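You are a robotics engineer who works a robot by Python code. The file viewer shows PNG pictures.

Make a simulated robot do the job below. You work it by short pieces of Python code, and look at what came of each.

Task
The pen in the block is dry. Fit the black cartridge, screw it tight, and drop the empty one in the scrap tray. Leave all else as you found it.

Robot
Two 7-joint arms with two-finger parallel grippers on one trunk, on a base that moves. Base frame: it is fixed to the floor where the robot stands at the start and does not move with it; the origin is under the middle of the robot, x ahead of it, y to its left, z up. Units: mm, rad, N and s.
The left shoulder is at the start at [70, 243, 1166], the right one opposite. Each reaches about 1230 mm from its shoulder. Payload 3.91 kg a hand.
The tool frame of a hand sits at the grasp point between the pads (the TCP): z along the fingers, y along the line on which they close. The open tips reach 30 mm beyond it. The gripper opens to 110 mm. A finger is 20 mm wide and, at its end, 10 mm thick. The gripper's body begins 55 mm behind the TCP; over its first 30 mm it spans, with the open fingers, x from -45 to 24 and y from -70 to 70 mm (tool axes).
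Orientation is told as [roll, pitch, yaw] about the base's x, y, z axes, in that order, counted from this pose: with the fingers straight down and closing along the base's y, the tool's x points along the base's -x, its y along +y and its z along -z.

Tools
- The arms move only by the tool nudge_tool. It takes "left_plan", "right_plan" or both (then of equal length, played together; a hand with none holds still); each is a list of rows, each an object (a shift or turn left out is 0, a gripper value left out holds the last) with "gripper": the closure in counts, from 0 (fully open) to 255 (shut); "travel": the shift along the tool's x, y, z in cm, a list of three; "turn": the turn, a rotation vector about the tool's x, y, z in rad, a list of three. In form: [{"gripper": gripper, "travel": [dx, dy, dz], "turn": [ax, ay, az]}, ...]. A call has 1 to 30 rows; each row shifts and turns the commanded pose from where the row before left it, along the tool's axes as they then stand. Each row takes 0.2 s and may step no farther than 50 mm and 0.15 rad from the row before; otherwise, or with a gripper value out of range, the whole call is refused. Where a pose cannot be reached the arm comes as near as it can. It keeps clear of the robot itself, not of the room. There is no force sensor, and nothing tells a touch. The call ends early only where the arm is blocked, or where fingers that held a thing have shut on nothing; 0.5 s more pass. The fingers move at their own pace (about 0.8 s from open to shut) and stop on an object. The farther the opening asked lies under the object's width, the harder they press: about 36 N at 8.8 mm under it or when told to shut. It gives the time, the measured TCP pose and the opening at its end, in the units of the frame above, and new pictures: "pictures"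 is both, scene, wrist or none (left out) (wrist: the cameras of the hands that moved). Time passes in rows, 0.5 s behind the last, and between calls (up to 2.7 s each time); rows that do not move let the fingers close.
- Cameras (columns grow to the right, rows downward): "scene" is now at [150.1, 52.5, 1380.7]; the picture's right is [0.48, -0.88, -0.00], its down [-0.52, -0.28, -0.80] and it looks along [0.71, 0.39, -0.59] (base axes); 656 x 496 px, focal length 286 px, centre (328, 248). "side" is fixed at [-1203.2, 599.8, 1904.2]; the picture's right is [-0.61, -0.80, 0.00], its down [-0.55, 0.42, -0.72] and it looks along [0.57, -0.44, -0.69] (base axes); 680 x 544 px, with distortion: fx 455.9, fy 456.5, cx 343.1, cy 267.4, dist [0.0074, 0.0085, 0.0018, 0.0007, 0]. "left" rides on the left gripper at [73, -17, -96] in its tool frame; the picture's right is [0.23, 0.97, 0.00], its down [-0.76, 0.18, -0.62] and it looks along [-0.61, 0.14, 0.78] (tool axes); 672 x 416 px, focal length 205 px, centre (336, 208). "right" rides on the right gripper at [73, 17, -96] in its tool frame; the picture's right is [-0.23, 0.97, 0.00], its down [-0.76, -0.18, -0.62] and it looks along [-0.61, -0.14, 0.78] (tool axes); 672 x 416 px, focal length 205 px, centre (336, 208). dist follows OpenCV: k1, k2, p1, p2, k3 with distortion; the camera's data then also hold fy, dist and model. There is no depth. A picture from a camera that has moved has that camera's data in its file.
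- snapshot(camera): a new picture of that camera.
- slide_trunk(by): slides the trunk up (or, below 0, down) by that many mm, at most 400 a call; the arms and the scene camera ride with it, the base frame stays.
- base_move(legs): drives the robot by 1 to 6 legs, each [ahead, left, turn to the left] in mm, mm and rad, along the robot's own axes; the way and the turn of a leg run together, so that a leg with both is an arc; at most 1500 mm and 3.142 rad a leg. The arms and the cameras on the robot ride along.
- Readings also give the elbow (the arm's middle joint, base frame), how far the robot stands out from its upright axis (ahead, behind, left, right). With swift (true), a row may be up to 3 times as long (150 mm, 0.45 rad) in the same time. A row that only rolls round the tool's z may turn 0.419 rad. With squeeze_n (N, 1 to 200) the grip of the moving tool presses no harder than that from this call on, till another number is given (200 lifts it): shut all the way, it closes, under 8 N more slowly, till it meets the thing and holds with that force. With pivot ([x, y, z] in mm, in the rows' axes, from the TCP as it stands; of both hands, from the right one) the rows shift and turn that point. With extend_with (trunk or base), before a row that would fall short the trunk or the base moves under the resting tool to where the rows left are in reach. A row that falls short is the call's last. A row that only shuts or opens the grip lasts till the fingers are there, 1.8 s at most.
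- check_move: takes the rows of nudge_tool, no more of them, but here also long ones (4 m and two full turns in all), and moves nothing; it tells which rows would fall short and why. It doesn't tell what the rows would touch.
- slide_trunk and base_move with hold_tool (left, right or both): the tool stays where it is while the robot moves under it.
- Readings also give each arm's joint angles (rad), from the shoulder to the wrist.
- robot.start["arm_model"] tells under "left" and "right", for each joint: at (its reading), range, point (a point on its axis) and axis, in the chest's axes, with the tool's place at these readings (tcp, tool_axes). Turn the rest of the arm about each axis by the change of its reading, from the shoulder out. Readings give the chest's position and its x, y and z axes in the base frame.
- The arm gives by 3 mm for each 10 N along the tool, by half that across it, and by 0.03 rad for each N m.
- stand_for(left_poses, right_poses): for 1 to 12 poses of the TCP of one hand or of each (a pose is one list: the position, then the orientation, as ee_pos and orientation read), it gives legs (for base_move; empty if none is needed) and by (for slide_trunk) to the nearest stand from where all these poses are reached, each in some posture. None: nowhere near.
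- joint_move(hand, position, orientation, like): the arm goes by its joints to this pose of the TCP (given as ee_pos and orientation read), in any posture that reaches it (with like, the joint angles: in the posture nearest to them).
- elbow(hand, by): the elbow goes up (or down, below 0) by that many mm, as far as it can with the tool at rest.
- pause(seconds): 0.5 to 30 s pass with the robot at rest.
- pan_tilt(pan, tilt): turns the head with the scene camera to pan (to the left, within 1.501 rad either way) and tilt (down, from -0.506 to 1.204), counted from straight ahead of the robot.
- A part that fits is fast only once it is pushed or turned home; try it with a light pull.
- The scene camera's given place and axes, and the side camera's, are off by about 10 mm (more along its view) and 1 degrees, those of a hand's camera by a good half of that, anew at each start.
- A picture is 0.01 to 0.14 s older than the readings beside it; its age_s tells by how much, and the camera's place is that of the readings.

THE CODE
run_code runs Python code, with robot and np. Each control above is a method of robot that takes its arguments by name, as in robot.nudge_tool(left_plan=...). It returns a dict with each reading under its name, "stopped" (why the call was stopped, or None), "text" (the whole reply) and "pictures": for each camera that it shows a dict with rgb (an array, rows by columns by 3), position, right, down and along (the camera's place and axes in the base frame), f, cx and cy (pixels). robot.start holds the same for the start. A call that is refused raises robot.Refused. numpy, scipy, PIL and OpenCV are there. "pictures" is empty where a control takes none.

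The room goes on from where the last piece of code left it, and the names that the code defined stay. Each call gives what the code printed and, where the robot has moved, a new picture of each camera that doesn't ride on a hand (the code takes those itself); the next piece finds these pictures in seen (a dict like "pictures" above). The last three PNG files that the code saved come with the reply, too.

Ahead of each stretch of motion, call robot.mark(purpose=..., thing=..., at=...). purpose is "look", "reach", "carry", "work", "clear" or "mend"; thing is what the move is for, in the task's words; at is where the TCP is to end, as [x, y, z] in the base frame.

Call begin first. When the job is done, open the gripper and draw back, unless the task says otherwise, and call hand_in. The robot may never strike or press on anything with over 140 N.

Request:
begin()

```text
The code runs in /workdir/runs/start0.
t: 0.0
left_ee_pos: [574.5, 452.0, 1103.0]
left_orientation: [-0.002, 0.002, 0.0]
left_grip_width: 109.8
left_joint angles: [0.925, 1.272, -0.532, 2.175, 1.649, -2.009, 0.824]
left_elbow: [232.6, 754.7, 1081.8]
right_ee_pos: [820.8, 3.5, 1050.1]
right_orientation: [-0.003, 0.0, 0.0]
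right_grip_width: 109.9
right_joint angles: [1.288, 0.335, -1.011, 1.588, 1.274, -2.018, 1.107]
right_elbow: [576.8, -392.4, 1040.2]
trunk travel left (down, up): [-611.0, 329.0]
robot x, y, heading: [-0.7, -2.4, -0.0]
stands out: [883.0, 270.0, 853.0, 482.0]
chest position: [11.2, 4.2, 1165.3]
chest axes: [[1.0, 0.0, -0.0091], [0.0, 1.0, -0.0034], [0.0091, 0.0034, 1.0]]
head pan, tilt: [0.499, 0.628]
at 0 s; pictures: scene, side
```

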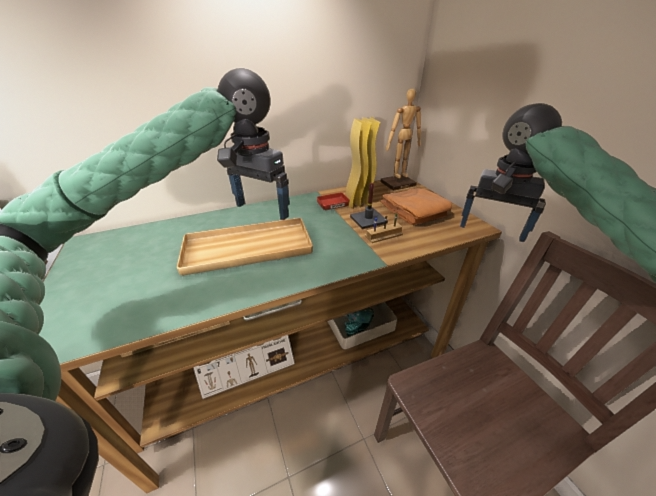

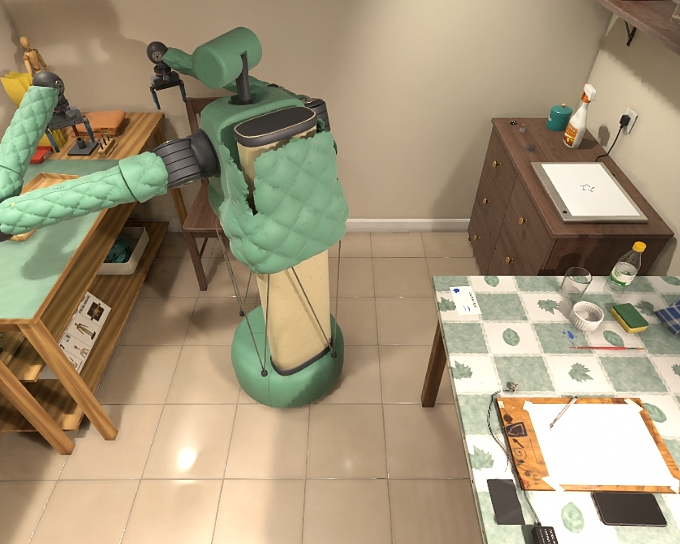

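```python
from PIL import Image
import cv2, json
print(robot.start.keys())
print(robot.start['text'])
print(json.dumps(robot.start['arm_model'],default=str))
P=robot.start['pictures']
def crop(p,box,s,name):
    im=Image.fromarray(p['rgb']).crop(box); im=im.resize((int(im.width*s),int(im.height*s)),Image.BICUBIC); im.save(name)
crop(P['scene'],(300,150,460,270),7,'a.png')
l=robot.snapshot(camera='left'); r=robot.snapshot(camera='right')
print(l.keys())
for k,x in (('left',l),('right',r)):
    p=x['pictures'][k]; print({a:b for a,b in p.items() if a!='rgb'})
    crop(p,(0,0,672,416),2,k+'.png')
print({a:b for a,b in P['scene'].items() if a!='rgb'})
```

```text
dict_keys(['stopped', 'text', 't', 'left_ee_pos', 'left_orientation', 'left_grip_width', 'left_joint angles', 'left_elbow', 'right_ee_pos', 'right_orientation', 'right_grip_width', 'right_joint angles', 'right_elbow', 'trunk travel left (down, up)', 'robot x, y, heading', 'stands out', 'chest position', 'chest axes', 'head pan, tilt', 'pictures', 'arm_model'])
t: 0.0
left_ee_pos: [574.5, 452.0, 1103.0]
left_orientation: [-0.002, 0.002, 0.0]
left_grip_width: 109.8
left_joint angles: [0.925, 1.272, -0.532, 2.175, 1.649, -2.009, 0.824]
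left_elbow: [232.6, 754.7, 1081.8]
right_ee_pos: [820.8, 3.5, 1050.1]
right_orientation: [-0.003, 0.0, 0.0]
right_grip_width: 109.9
right_joint angles: [1.288, 0.335, -1.011, 1.588, 1.274, -2.018, 1.107]
right_elbow: [576.8, -392.4, 1040.2]
trunk travel left (down, up): [-611.0, 329.0]
robot x, y, heading: [-0.7, -2.4, -0.0]
stands out: [883.0, 270.0, 853.0, 482.0]
chest position: [11.2, 4.2, 1165.3]
chest axes: [[1.0, 0.0, -0.0091], [0.0, 1.0, -0.0034], [0.0091, 0.0034, 1.0]]
head pan, tilt: [0.499, 0.628]
{"left": {"at": [0.92415, 1.27217, -0.5318, 2.17538, 1.65021, -2.00835, 0.82414], "range": [[-1.15192, 2.96706], [-0.40143, 2.56563], [-2.56563, 2.56563], [0.03491, 2.51327], [-2.86234, 2.86234], [-2.00713, 2.00713], [-3.00197, 3.00197]], "point": [[59.4, 151.9, 1.8], [59.4, 238.6, 2.1], [97.7, 393.7, -25.8], [220.7, 750.2, -75.9], [344.1, 669.6, -3.9], [550.6, 443.0, 142.0], [551.5, 443.4, 87.0]], "axis": [[0.0, -1.0, -0.0034], [0.5952, -0.0027, 0.8036], [-0.2364, -0.9563, 0.1719], [0.3602, -0.2505, -0.8986], [-0.6082, 0.6674, -0.4298], [-0.7337, -0.6792, -0.0165], [-0.0167, -0.0062, 0.9998]], "slides": [false, false, false, false, false, false, false], "tcp": [553.7, 444.2, -48.0], "tool_axes": [[-0.9999, -0.0001, -0.0167], [-0.0002, 1.0, 0.0062], [0.0167, 0.0062, -0.9998]]}, "right": {"at": [1.28823, 0.3351, -1.01107, 1.58773, 1.27479, -2.01708, 1.10602], "range": [[-1.15192, 2.96706], [-0.40143, 2.56563], [-2.56563, 2.56563], [0.03491, 2.51327], [-2.86234, 2.86234], [-2.00713, 2.00713], [-3.00197, 3.00197]], "point": [[59.4, -159.8, 0.8], [59.4, -246.4, 0.5], [206.9, -299.7, -41.1], [566.4, -394.2, -121.8], [663.7, -277.4, -60.3], [798.3, -4.4, 90.0], [799.2, -4.1, 35.1]], "axis": [[0.0, -1.0, -0.0034], [-0.2701, 0.0032, -0.9628], [0.9093, -0.328, -0.2562], [0.0608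, -0.5043, 0.8614], [0.3963, 0.8042, 0.4429], [0.894, -0.4479, 0.0134], [0.0176, 0.0053, -0.9998]], "slides": [false, false, false, false, false, false, false], "tcp": [801.6, -3.4, -99.9], "tool_axes": [[-0.9998, -0.0003, -0.0176], [-0.0004, 1.0, 0.0053], [0.0176, 0.0053, -0.9998]]}}
dict_keys(['stopped', 'text', 'taken', 'pictures'])
{'position': array([ 501.1,  433.6, 1200.5]), 'right': array([-0.2279,  0.9737, -0.0019]), 'down': array([0.7621, 0.1796, 0.622 ]), 'along': array([ 0.6059,  0.1403, -0.783 ]), 'f': 204.7, 'cx': 336.0, 'cy': 208.0, 'age_s': 0.031}
{'position': array([ 748.9,   21. , 1146.4]), 'right': array([ 0.2269,  0.9739, -0.0032]), 'down': array([ 0.7621, -0.1755,  0.6232]), 'along': array([ 0.6064, -0.1438, -0.7821]), 'f': 204.7, 'cx': 336.0, 'cy': 208.0, 'age_s': 0.043}
{'position': array([ 150.1,   52.5, 1380.7]), 'right': array([ 0.4792, -0.8777, -0.0014]), 'down': array([-0.5227, -0.2841, -0.8038]), 'along': array([ 0.7051,  0.3859, -0.5949]), 'f': 286.1, 'cx': 328.0, 'cy': 248.0, 'age_s': 0.037}
at 0 s; pictures: a.png, left.png, right.png
```

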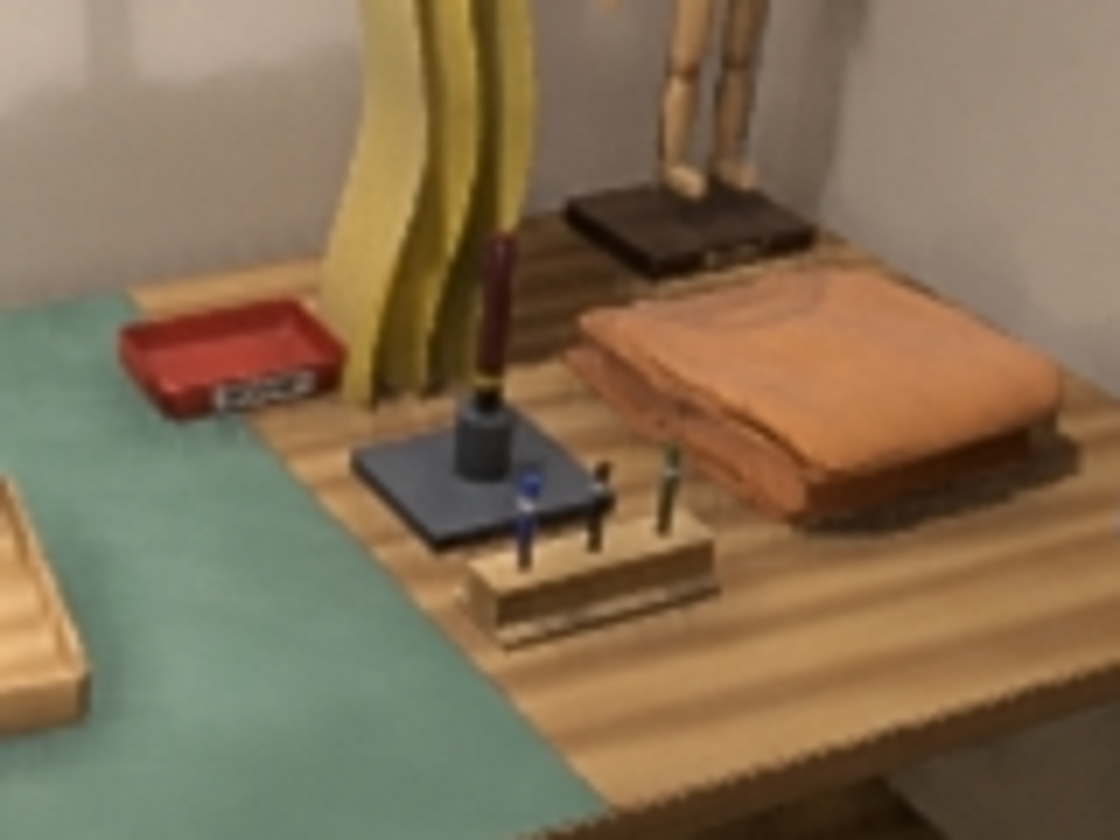

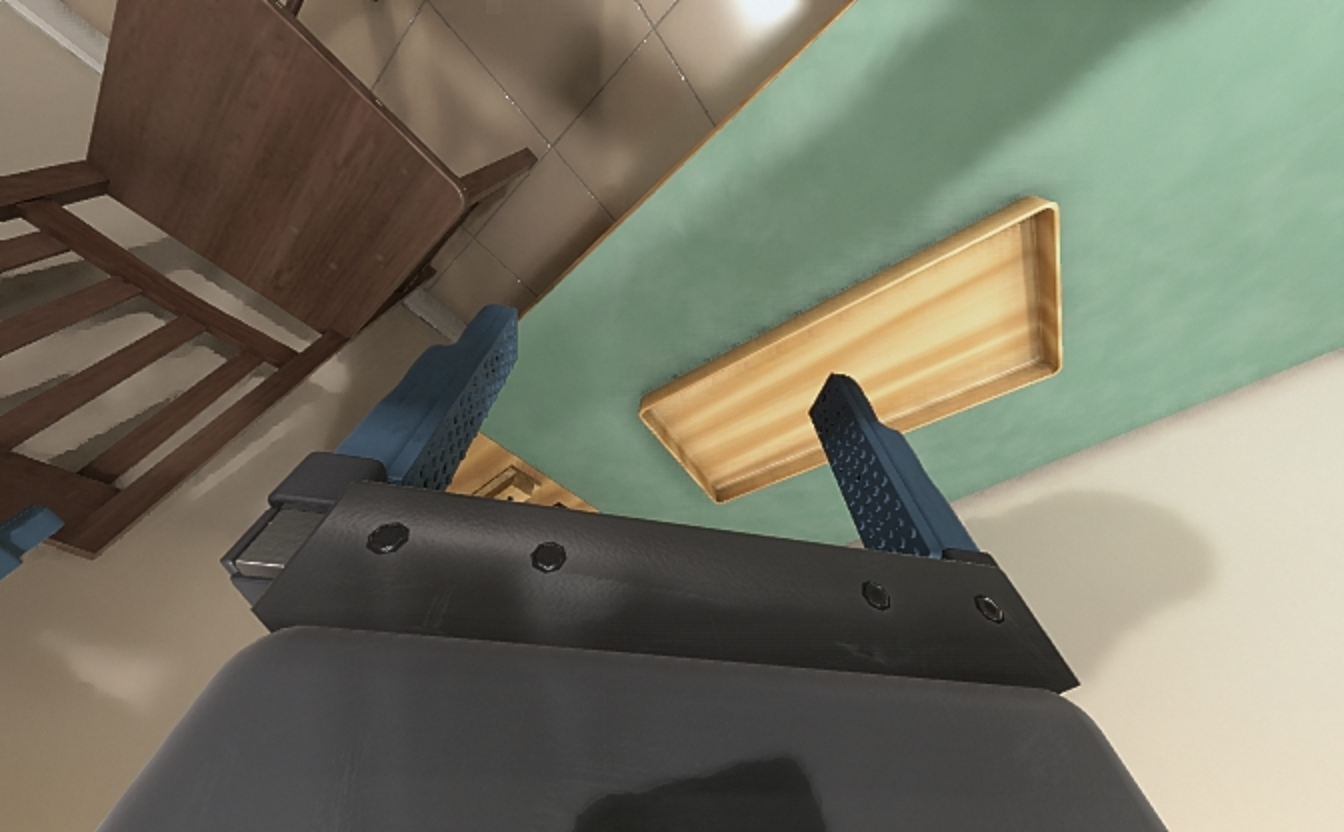

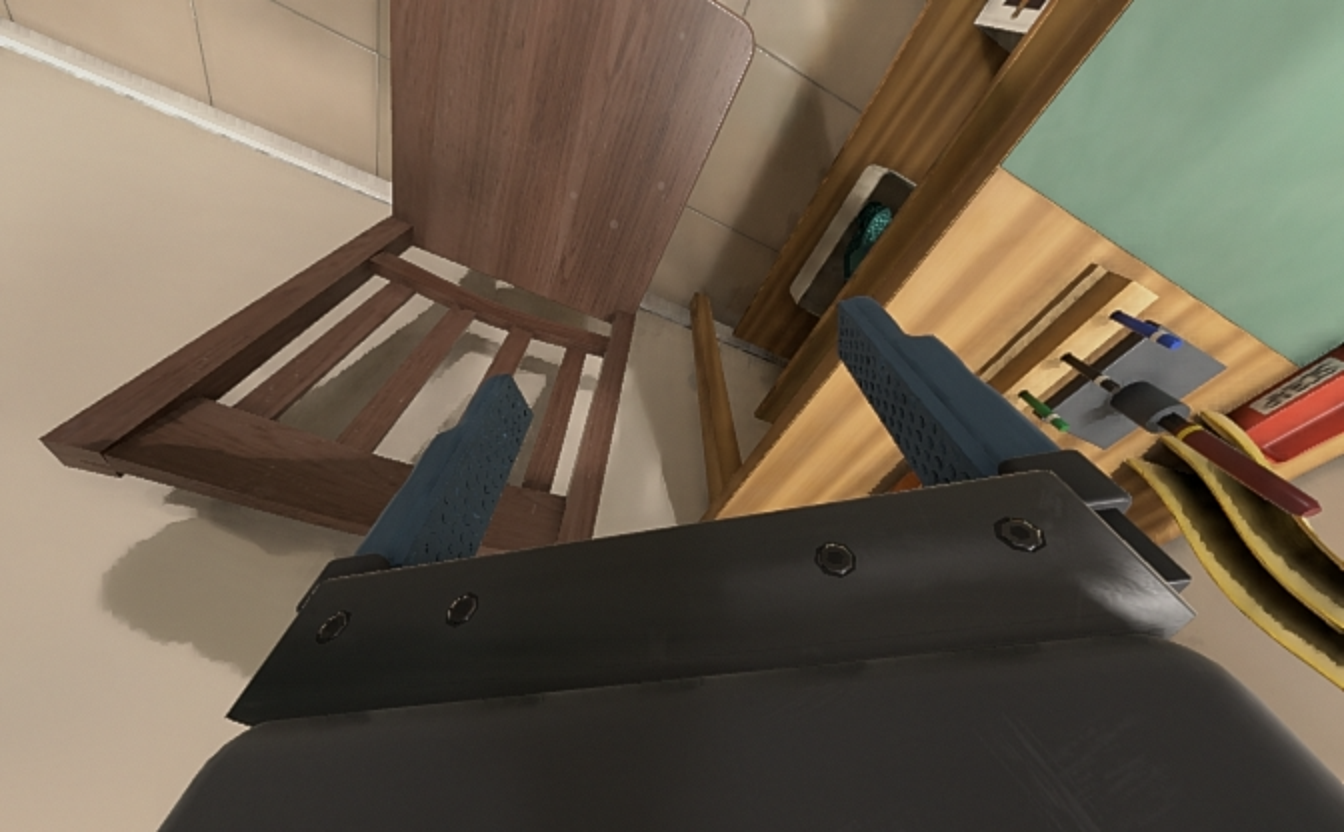

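```python
def avg(cam,n=6):
    ps=[robot.snapshot(camera=cam)['pictures'][cam] for i in range(n)]
    p=dict(ps[-1]); p['rgb']=np.mean([q['rgb'].astype(float) for q in ps],0).round().astype(np.uint8); return p
def crop(p,box,s,name,grid=10,pts=None):
    im=Image.fromarray(p['rgb']).crop(box); im=np.array(im.resize((int(im.width*s),int(im.height*s)),Image.BICUBIC))
    if grid:
        for x in range((box[0]//grid+1)*grid,box[2],grid):
            X=int((x-box[0]+.5)*s); cv2.line(im,(X,0),(X,8),(0,255,255),1); cv2.putText(im,str(x),(X-12,20),0,.35,(0,255,255),1)
        for y in range((box[1]//grid+1)*grid,box[3],grid):
            Y=int((y-box[1]+.5)*s); cv2.line(im,(0,Y),(8,Y),(0,255,255),1); cv2.putText(im,str(y),(10,Y+4),0,.35,(0,255,255),1)
    for q in (pts if pts is not None else []):
        cv2.circle(im,(int((q[0]-box[0]+.5)*s),int((q[1]-box[1]+.5)*s)),2,(255,0,255),-1)
    Image.fromarray(im).save(name)
S0=avg('scene');R0=avg('right');D0=avg('side');L0=avg('left')
crop(S0,(310,165,430,255),10,'a.png')
crop(R0,(472,110,672,280),6,'b.png')
crop(D0,(20,90,160,190),8,'c.png')
print({a:b for a,b in D0.items() if a!='rgb'})
```

```text
{'position': array([-1203.2,   599.8,  1904.2]), 'right': array([-0.6059, -0.7955,  0.    ]), 'down': array([-0.5529,  0.4211, -0.719 ]), 'along': array([ 0.572 , -0.4357, -0.695 ]), 'f': 455.9, 'cx': 343.1, 'cy': 267.4, 'fy': 456.5, 'dist': array([0.0074, 0.0085, 0.0018, 0.0007, 0.    ]), 'model': 'radial', 'age_s': 0.039}
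at 0 s; pictures: a.png, b.png, c.png
```

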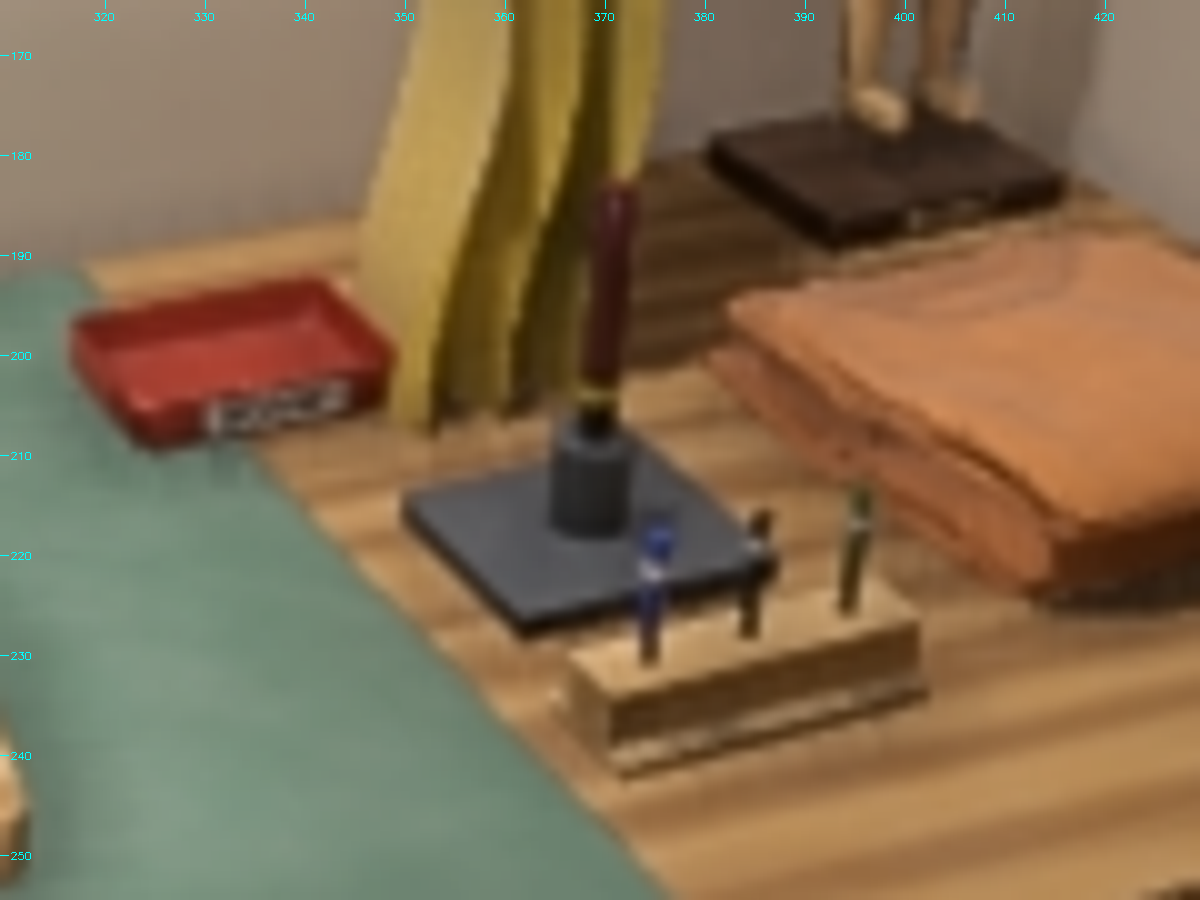

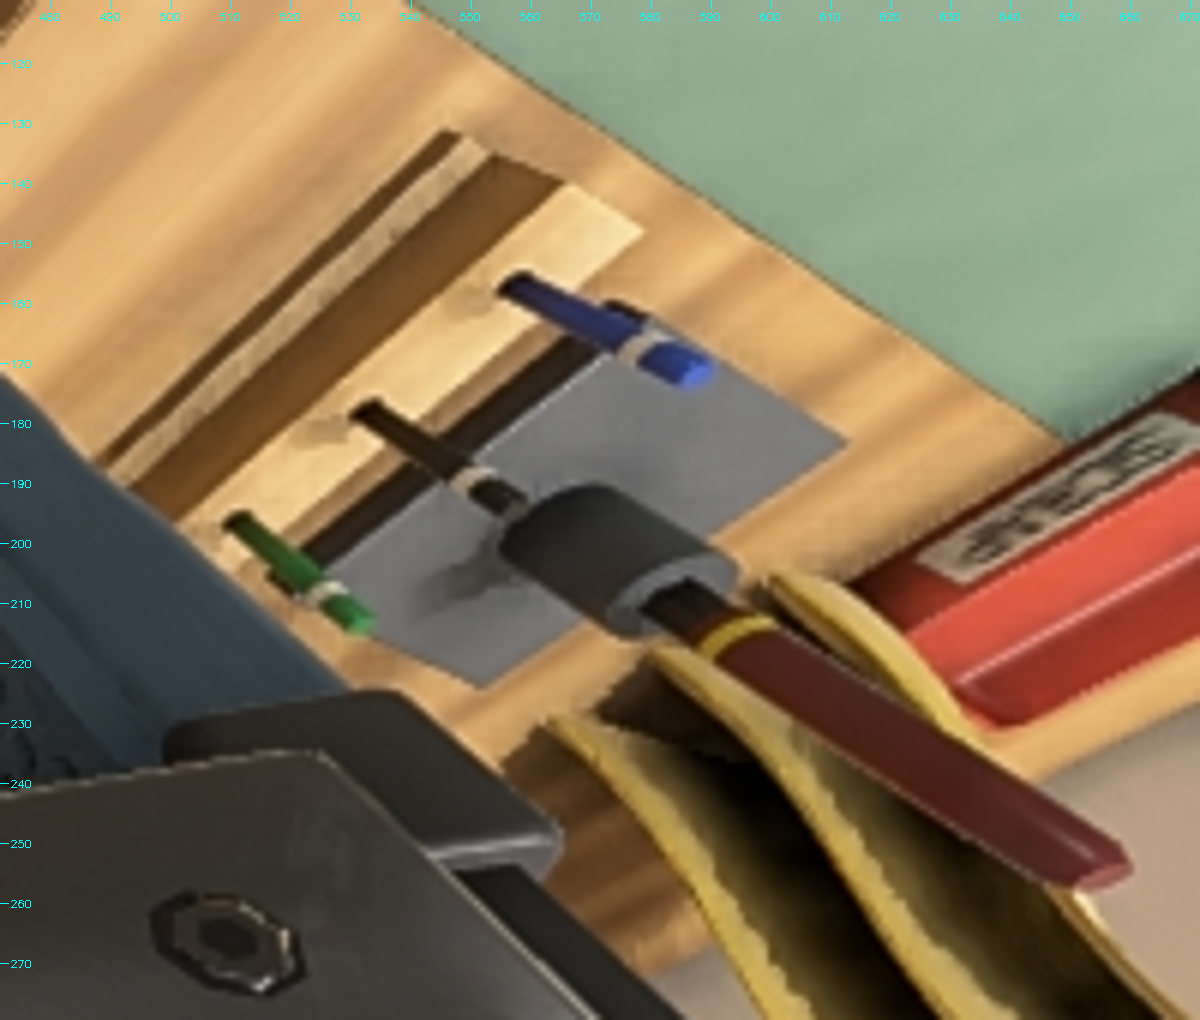

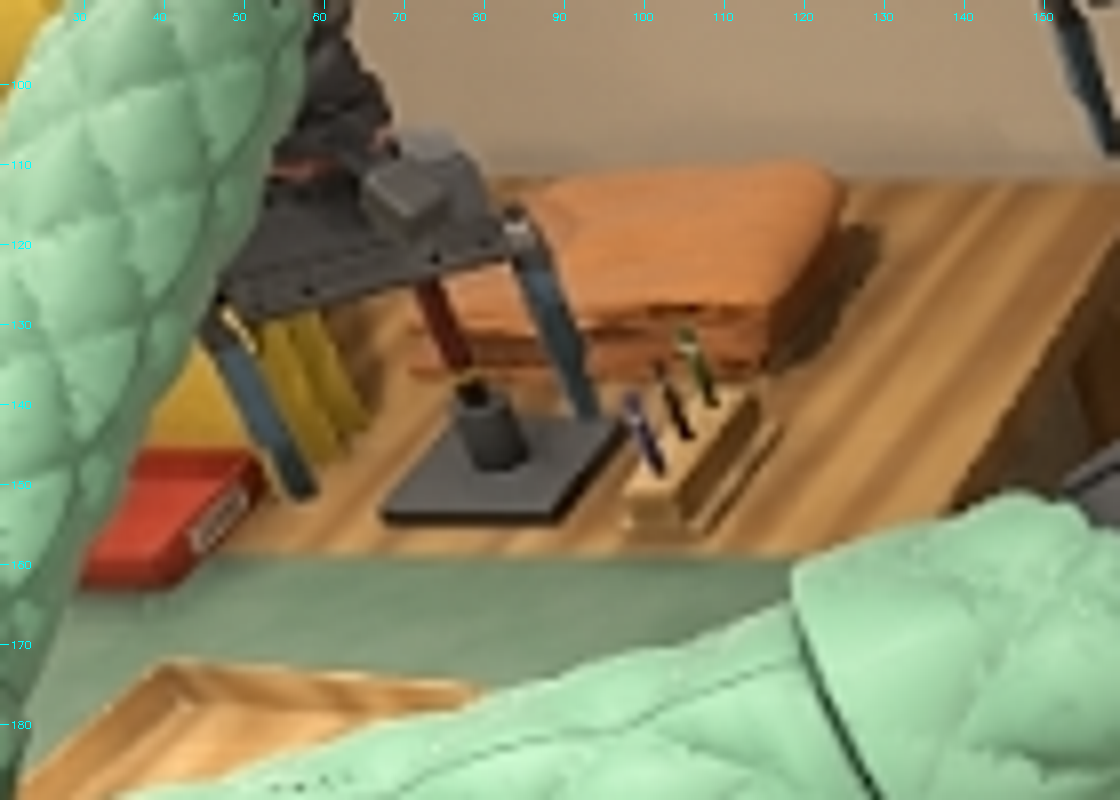

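```python
np.set_printoptions(precision=2,suppress=True,linewidth=150)
def ray(p,uv):
    if 'dist' in p:
        K=np.array([[p['f'],0,p['cx']],[0,p['fy'],p['cy']],[0,0,1]])
        x,y=cv2.undistortPoints(np.array([[uv]],float),K,p['dist'])[0,0]
    else: x=(uv[0]-p['cx'])/p['f'];y=(uv[1]-p['cy'])/p['f']
    d=p['along']+x*p['right']+y*p['down']; return np.array(p['position'],float),d/np.linalg.norm(d)
def proj(p,X):
    d=np.array(X,float)-p['position']; z=d@p['along']; return np.stack([p['cx']+p['f']*(d@p['right'])/z,p['cy']+p['f']*(d@p['down'])/z],-1)
def tri(*obs):
    A=np.zeros((3,3));b=np.zeros(3)
    for p,uv in obs:
        o,d=ray(p,uv);M=np.eye(3)-np.outer(d,d);A+=M;b+=M@o
    X=np.linalg.solve(A,b); return X,[ (proj(p,X)-uv).round(1).tolist() for p,uv in obs]
def onz(p,uv,z):
    o,d=ray(p,uv); return o+d*(z-o[2])/d[2]
F={'pentop':((371.6,183),(656,254.5)),'ring':((369.2,204),(594,216)),'bluetop':((375.6,217.3),(588,171.5)),'bluebot':((374.4,230.5),(557.5,157)),
'blacktop':((385.8,215.5),(557.5,194)),'blackbot':((384.4,228),(533,178)),'greentop':((395.8,213.5),(532,213)),'greenbot':((394.3,225.5),(511,196)),
'plateFL':((362,226.5),(579,161.5)),'plateBL':((349.7,214),(613,183)),'plateBR':((373.5,208),(552,224)),'rackcorner':((370.5,234),(566,140))}
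for k,(a,b) in F.items(): print(k,*tri((S0,a),(R0,b)))
print('mat corner',tri((S0,(386,265)),(R0,(501,83))))
crop(S0,(150,70,520,300),3.5,'a.png',grid=20)
```

```text
pentop [1040.87  366.98  975.54] [[0.1, -1.2], [-3.3, -3.1]]
ring [1049.14  372.48  891.19] [[-0.1, -1.7], [-3.8, -3.0]]
bluetop [948.49 310.57 902.11] [[-0.3, -1.3], [-3.7, -2.1]]
bluebot [950.68 311.62 851.06] [[-0.6, -1.9], [-4.8, -2.4]]
blacktop [978.84 286.05 901.63] [[-0.3, -1.6], [-4.0, -2.7]]
blackbot [981.02 286.84 852.32] [[-0.6, -2.0], [-4.6, -2.6]]
greentop [1006.89  260.78  903.1 ] [[-0.3, -1.9], [-4.0, -3.1]]
greenbot [1010.07  261.18  854.17] [[-0.6, -2.0], [-4.2, -2.7]]
plateFL [980.68 368.5  832.78] [[-0.4, -1.6], [-4.1, -2.1]]
plateBL [1038.42  443.97  834.8 ] [[-0.2, -1.5], [-3.7, -2.3]]
plateBR [1120.95  378.64  837.67] [[-0.1, -1.3], [-2.4, -2.0]]
rackcorner [926.58 315.92 848.47] [[-0.5, -1.7], [-4.6, -2.0]]
mat corner (array([838.76, 227.91, 812.13]), [[-1.2, -1.8], [-5.5, -1.0]])
at 0 s; pictures: a.png
```

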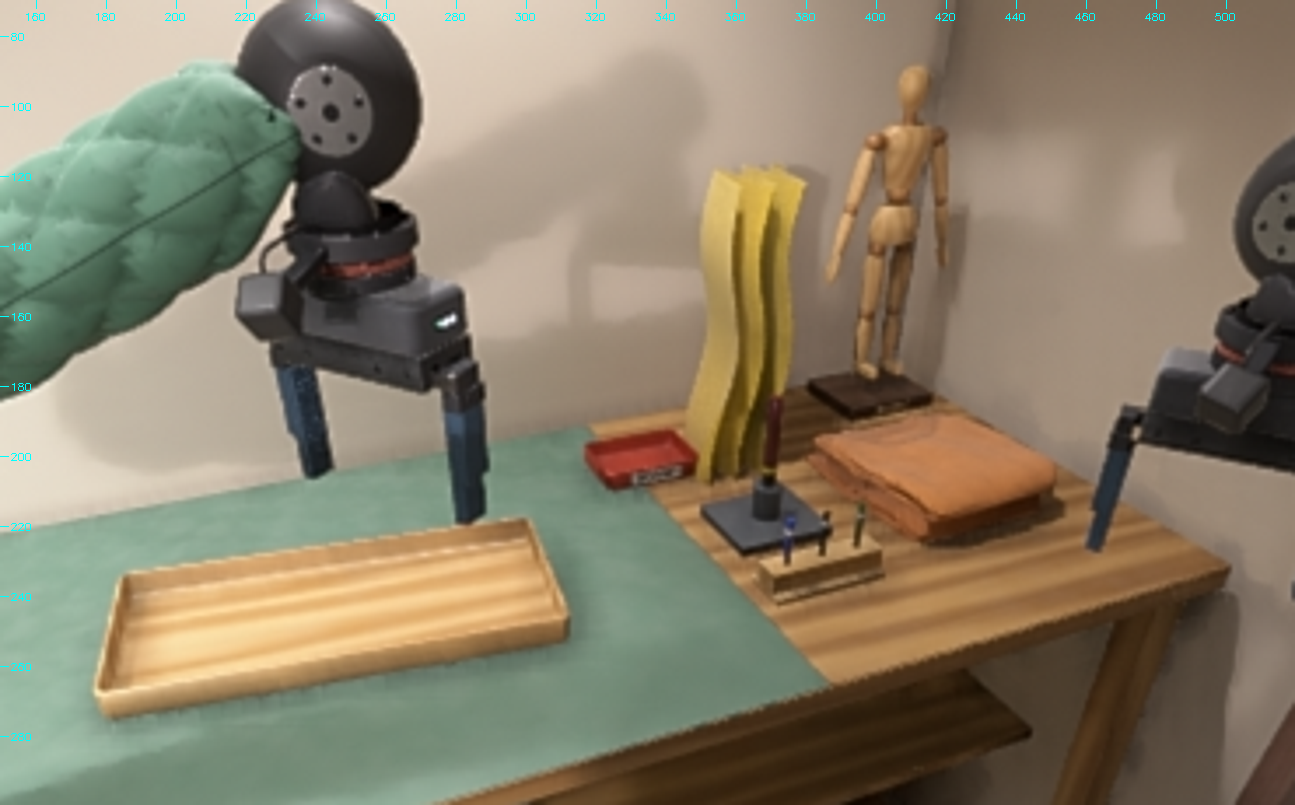

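```python
zt=818
for k,uv in {'ybase1':(349,207),'ybase2':(353.5,207.5),'ybase3':(360,206),'ybase4':(367,203),'scrapFL':(324,209),'scrapFR':(348,205),'deskFR':(501,231),'deskFL':(60,365),'matc':(386,265),'trayFR':(312,251),'trayFL':(181,274),'clothF':(414,224),'clothL':(380,201),'mann':(400,182)}.items(): print(k,onz(S0,uv,zt))
for k,uv,z in [('chairleg',(379,441),0),('seatFL',(388,378),450),('seatNear',(460,496),450),('backtop',(548,232),900),('deskleg',(150,490),0),('desklegR',(436,357),0)]: print(k,onz(S0,uv,z))
for k,uv,z in [('chairleg',(203,290),0),('deskleg',(110,438),0),('deskleg2',(66,453),0)]: print('side',k,onz(D0,uv,z))
for k,uv,z in [('y1',(600,207),zt),('y2',(580,218),zt),('y3',(563,230),zt),('seatcorner',(378,18),450),('seat back',(318,157),450),('seat back2',(197,110),450)]: print('R',k,onz(R0,uv,z))
print(tri((S0,(388,378)),(L0,(233,97)),(R0,(378,18))))
def ortho(p,z,x0,x1,y0,y1,res):
    xs=np.arange(x1,x0,-res);ys=np.arange(y1,y0,-res)
    X,Y=np.meshgrid(xs,ys,indexing='ij');W=np.stack([X,Y,np.full_like(X,z)],-1).astype(float)
    uv=proj(p,W).astype(np.float32); uv[((W-p['position'])@p['along'])<1]=-10
    im=cv2.remap(p['rgb'],uv[...,0],uv[...,1],cv2.INTER_CUBIC)
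    g=200 if res>1 else 50
    for x in range(int(x0//g+1)*g,int(x1),g):
        r=int((x1-x)/res);cv2.line(im,(0,r),(im.shape[1],r),(0,200,255),1);cv2.putText(im,'x%d'%x,(0,r-2),0,.4,(0,255,255),1)
    for y in range(int(y0//g+1)*g,int(y1),g):
        c=int((y1-y)/res);cv2.line(im,(c,0),(c,im.shape[0]),(0,200,255),1);cv2.putText(im,'y%d'%y,(c+2,12),0,.4,(0,255,255),1)
    return im
Image.fromarray(np.hstack([ortho(S0,450,-200,1400,-800,1000,3),ortho(L0,450,-200,1400,-800,1000,3)])).save('a.png')
Image.fromarray(ortho(S0,zt,0,1600,-300,1300,2)).save('b.png')
```

```text
ybase1 [1106.1   477.26  818.  ]
ybase2 [1111.01  459.28  818.  ]
ybase3 [1135.51  441.08  818.  ]
ybase4 [1173.82  425.83  818.  ]
scrapFL [1042.49  559.07  818.  ]
scrapFR [1119.79  488.29  818.  ]
deskFR [1203.57  -78.89  818.  ]
deskFL [176.   718.67 818.  ]
matc [825.04 219.74 818.  ]
trayFR [777.69 455.47 818.  ]
trayFL [497.04 736.49 818.  ]
clothF [1101.97  208.02  818.  ]
clothL [1216.99  384.26  818.  ]
mann [1449.36  369.06  818.  ]
chairleg [681.7   98.38   0.  ]
seatFL [700.6  122.99 450.  ]
seatNear [ 490.82 -138.58  450.  ]
backtop [1112.17 -185.77  900.  ]
deskleg [111.98 802.13   0.  ]
desklegR [1201.86  -29.67    0.  ]
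side chairleg [702.1  155.18   0.  ]
side deskleg [133.52 848.4    0.  ]
side deskleg2 [ 179.99 1014.52    0.  ]
R y1 [1121.42  484.13  818.  ]
R y2 [1146.25  459.39  818.  ]
R y3 [1178.4   440.18  818.  ]
R seatcorner [721.06 133.   450.  ]
R seat back [1043.62 -117.01  450.  ]
R seat back2 [ 805.39 -444.72  450.  ]
(array([715.55, 128.87, 429.34]), [[-0.9, -1.2], [1.1, 1.1], [-3.1, -1.5]])
at 0 s; pictures: a.png, b.png
```

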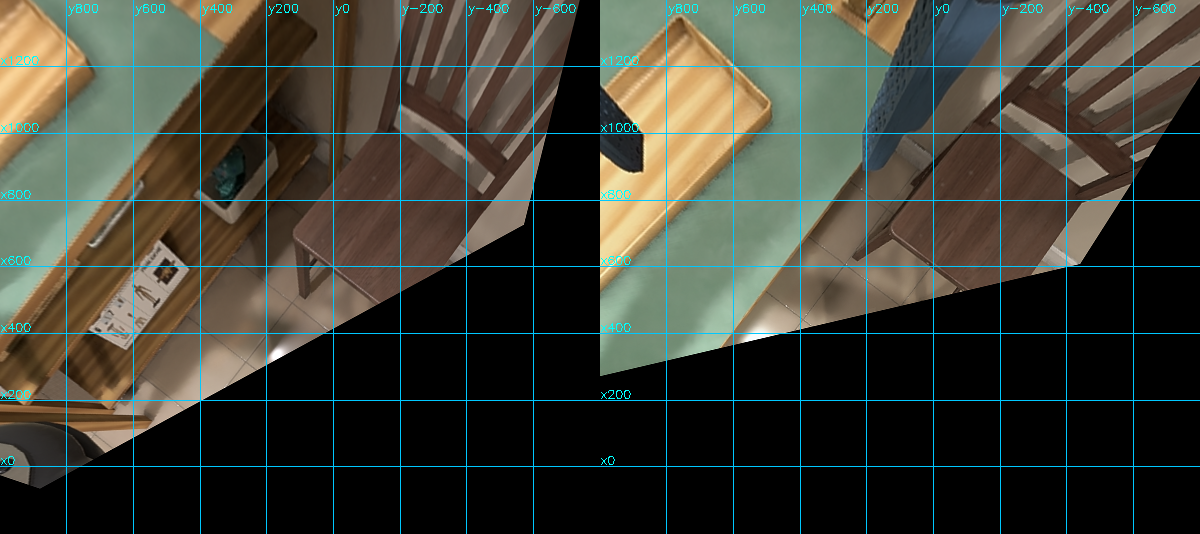

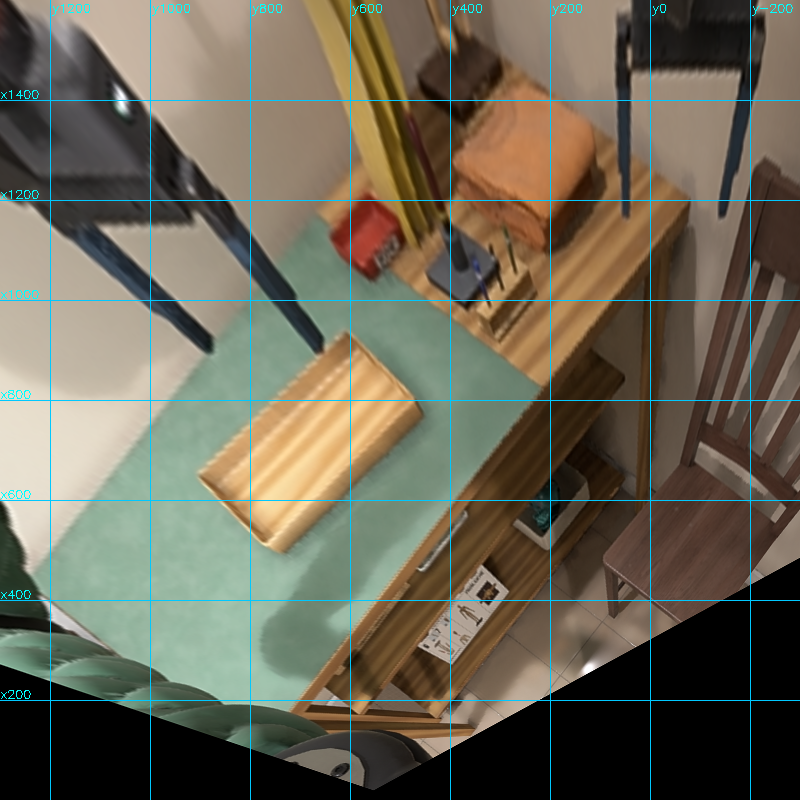

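```python
robot.mark(purpose='reach',thing='pen in the block',at=[1035,250,1050])
st=robot.base_move(legs=[[228,136,0.12]])
print(st['text'])
S1=avg('scene');R1=avg('right');L1=avg('left');D1=avg('side');st1=st
crop(R1,(0,0,672,416),2,'b.png',grid=50)
crop(S1,(300,90,560,300),5,'a.png',grid=20)
crop(L1,(0,0,672,416),2,'c.png',grid=50)
```

```text
t: 2.9
left_ee_pos: [732.2, 665.2, 1104.1]
left_orientation: [-0.002, 0.002, 0.121]
left_grip_width: 109.8
left_joint angles: [0.925, 1.272, -0.531, 2.176, 1.651, -2.009, 0.826]
left_elbow: [354.8, 925.4, 1083.7]
right_ee_pos: [1031.5, 251.4, 1048.9]
right_orientation: [-0.002, 0.003, 0.119]
right_grip_width: 109.9
right_joint angles: [1.288, 0.335, -1.011, 1.588, 1.276, -2.019, 1.107]
right_elbow: [835.3, -167.6, 1039.8]
trunk travel left (down, up): [-611.0, 329.0]
robot x, y, heading: [221.2, 150.0, 0.12]
stands out: [883.0, 270.0, 853.0, 482.0]
chest position: [227.7, 154.9, 1165.3]
chest axes: [[0.9928, 0.1198, -0.0089], [-0.1199, 0.9928, -0.0031], [0.0085, 0.0042, 1.0]]
head pan, tilt: [0.499, 0.628]
at 3 s; pictures: scene, side, b.png, a.png, c.png
```

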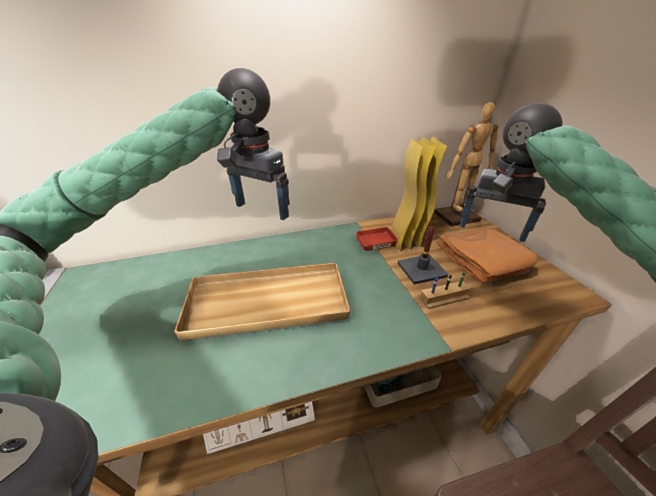

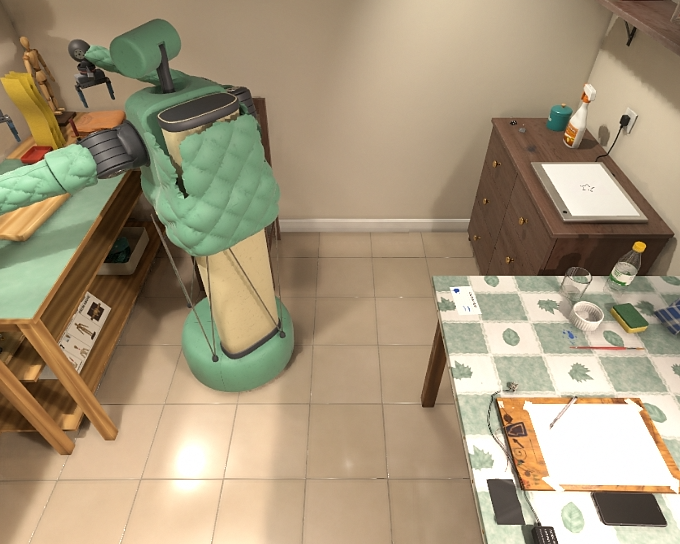

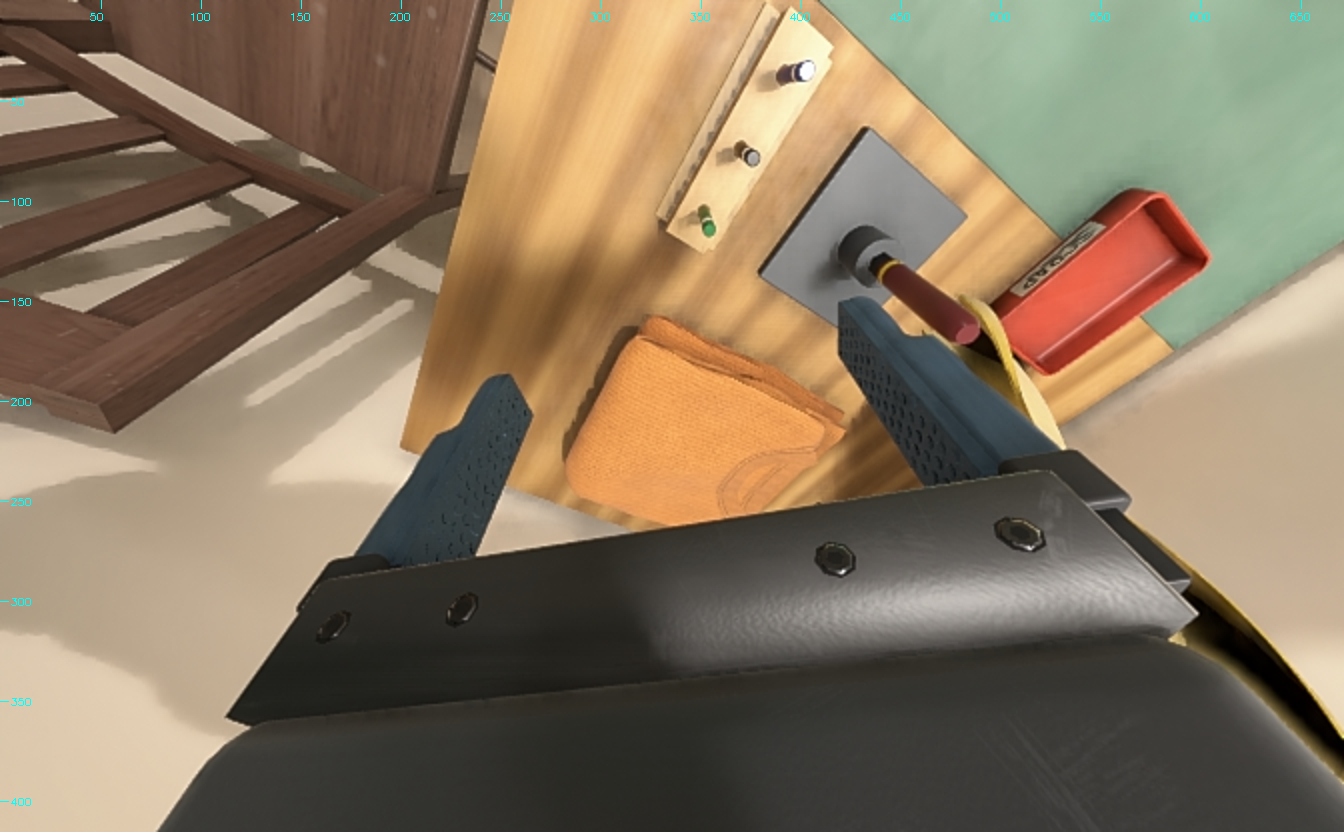

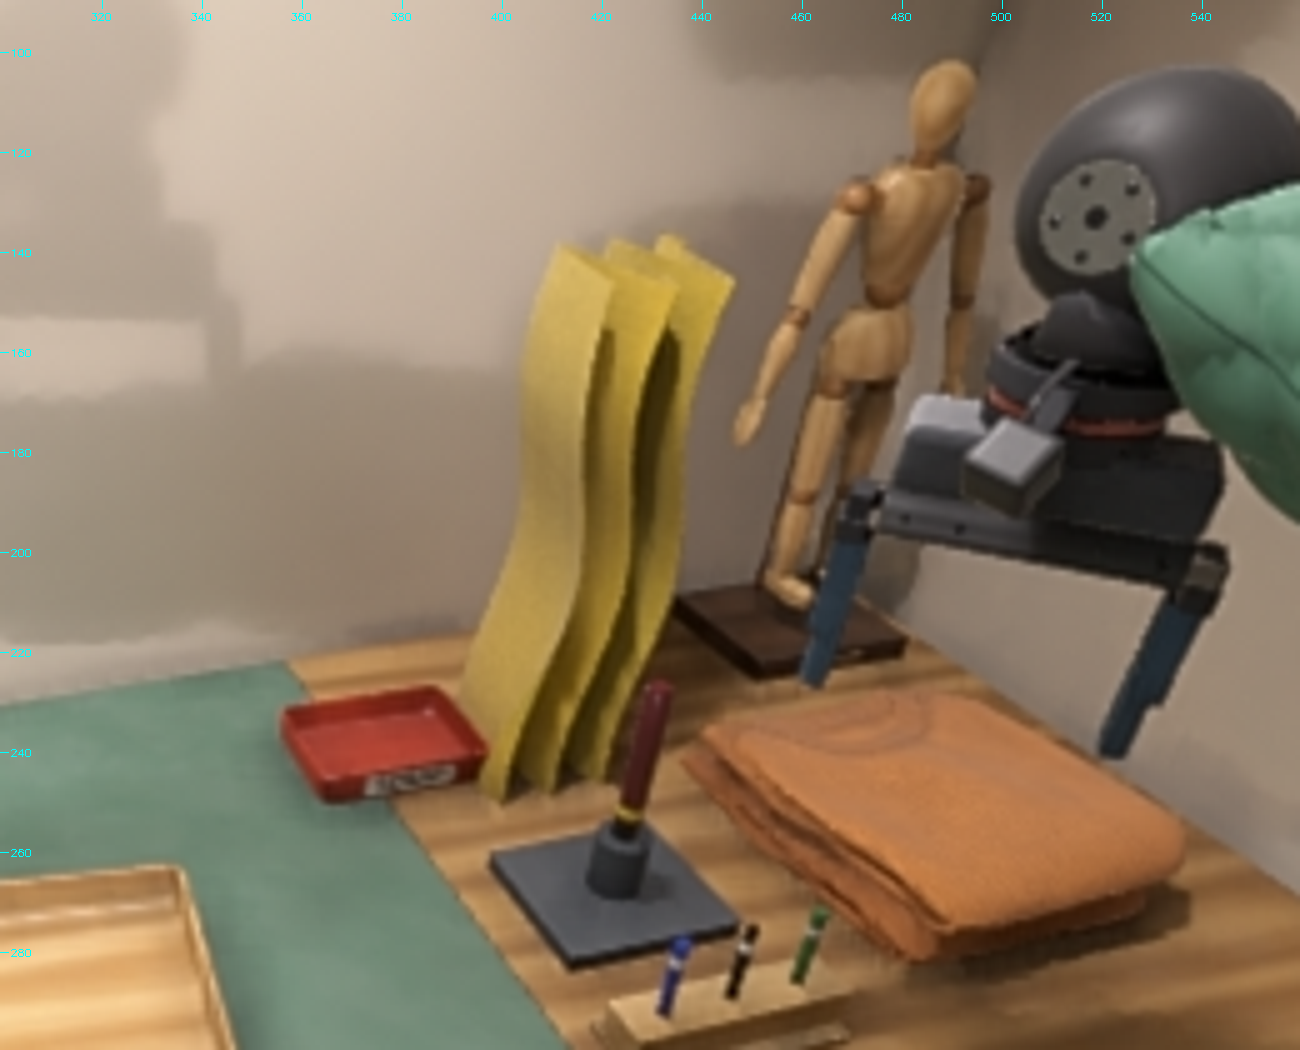

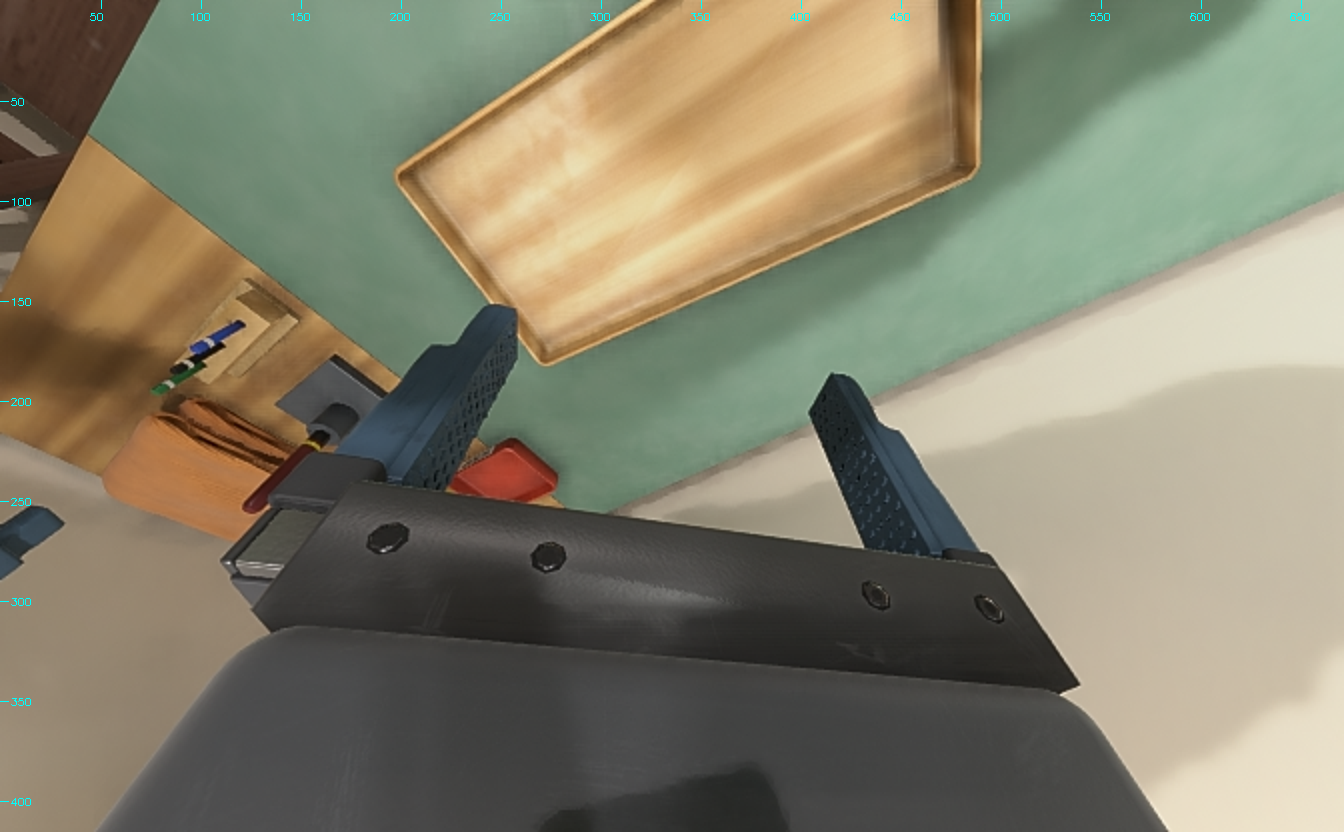

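```python
crop(R1,(320,0,510,180),7,'a.png')
crop(L1,(65,130,205,265),8,'b.png')
crop(S1,(385,218,485,315),11,'c.png')
```

```text
at 3 s; pictures: a.png, b.png, c.png
```

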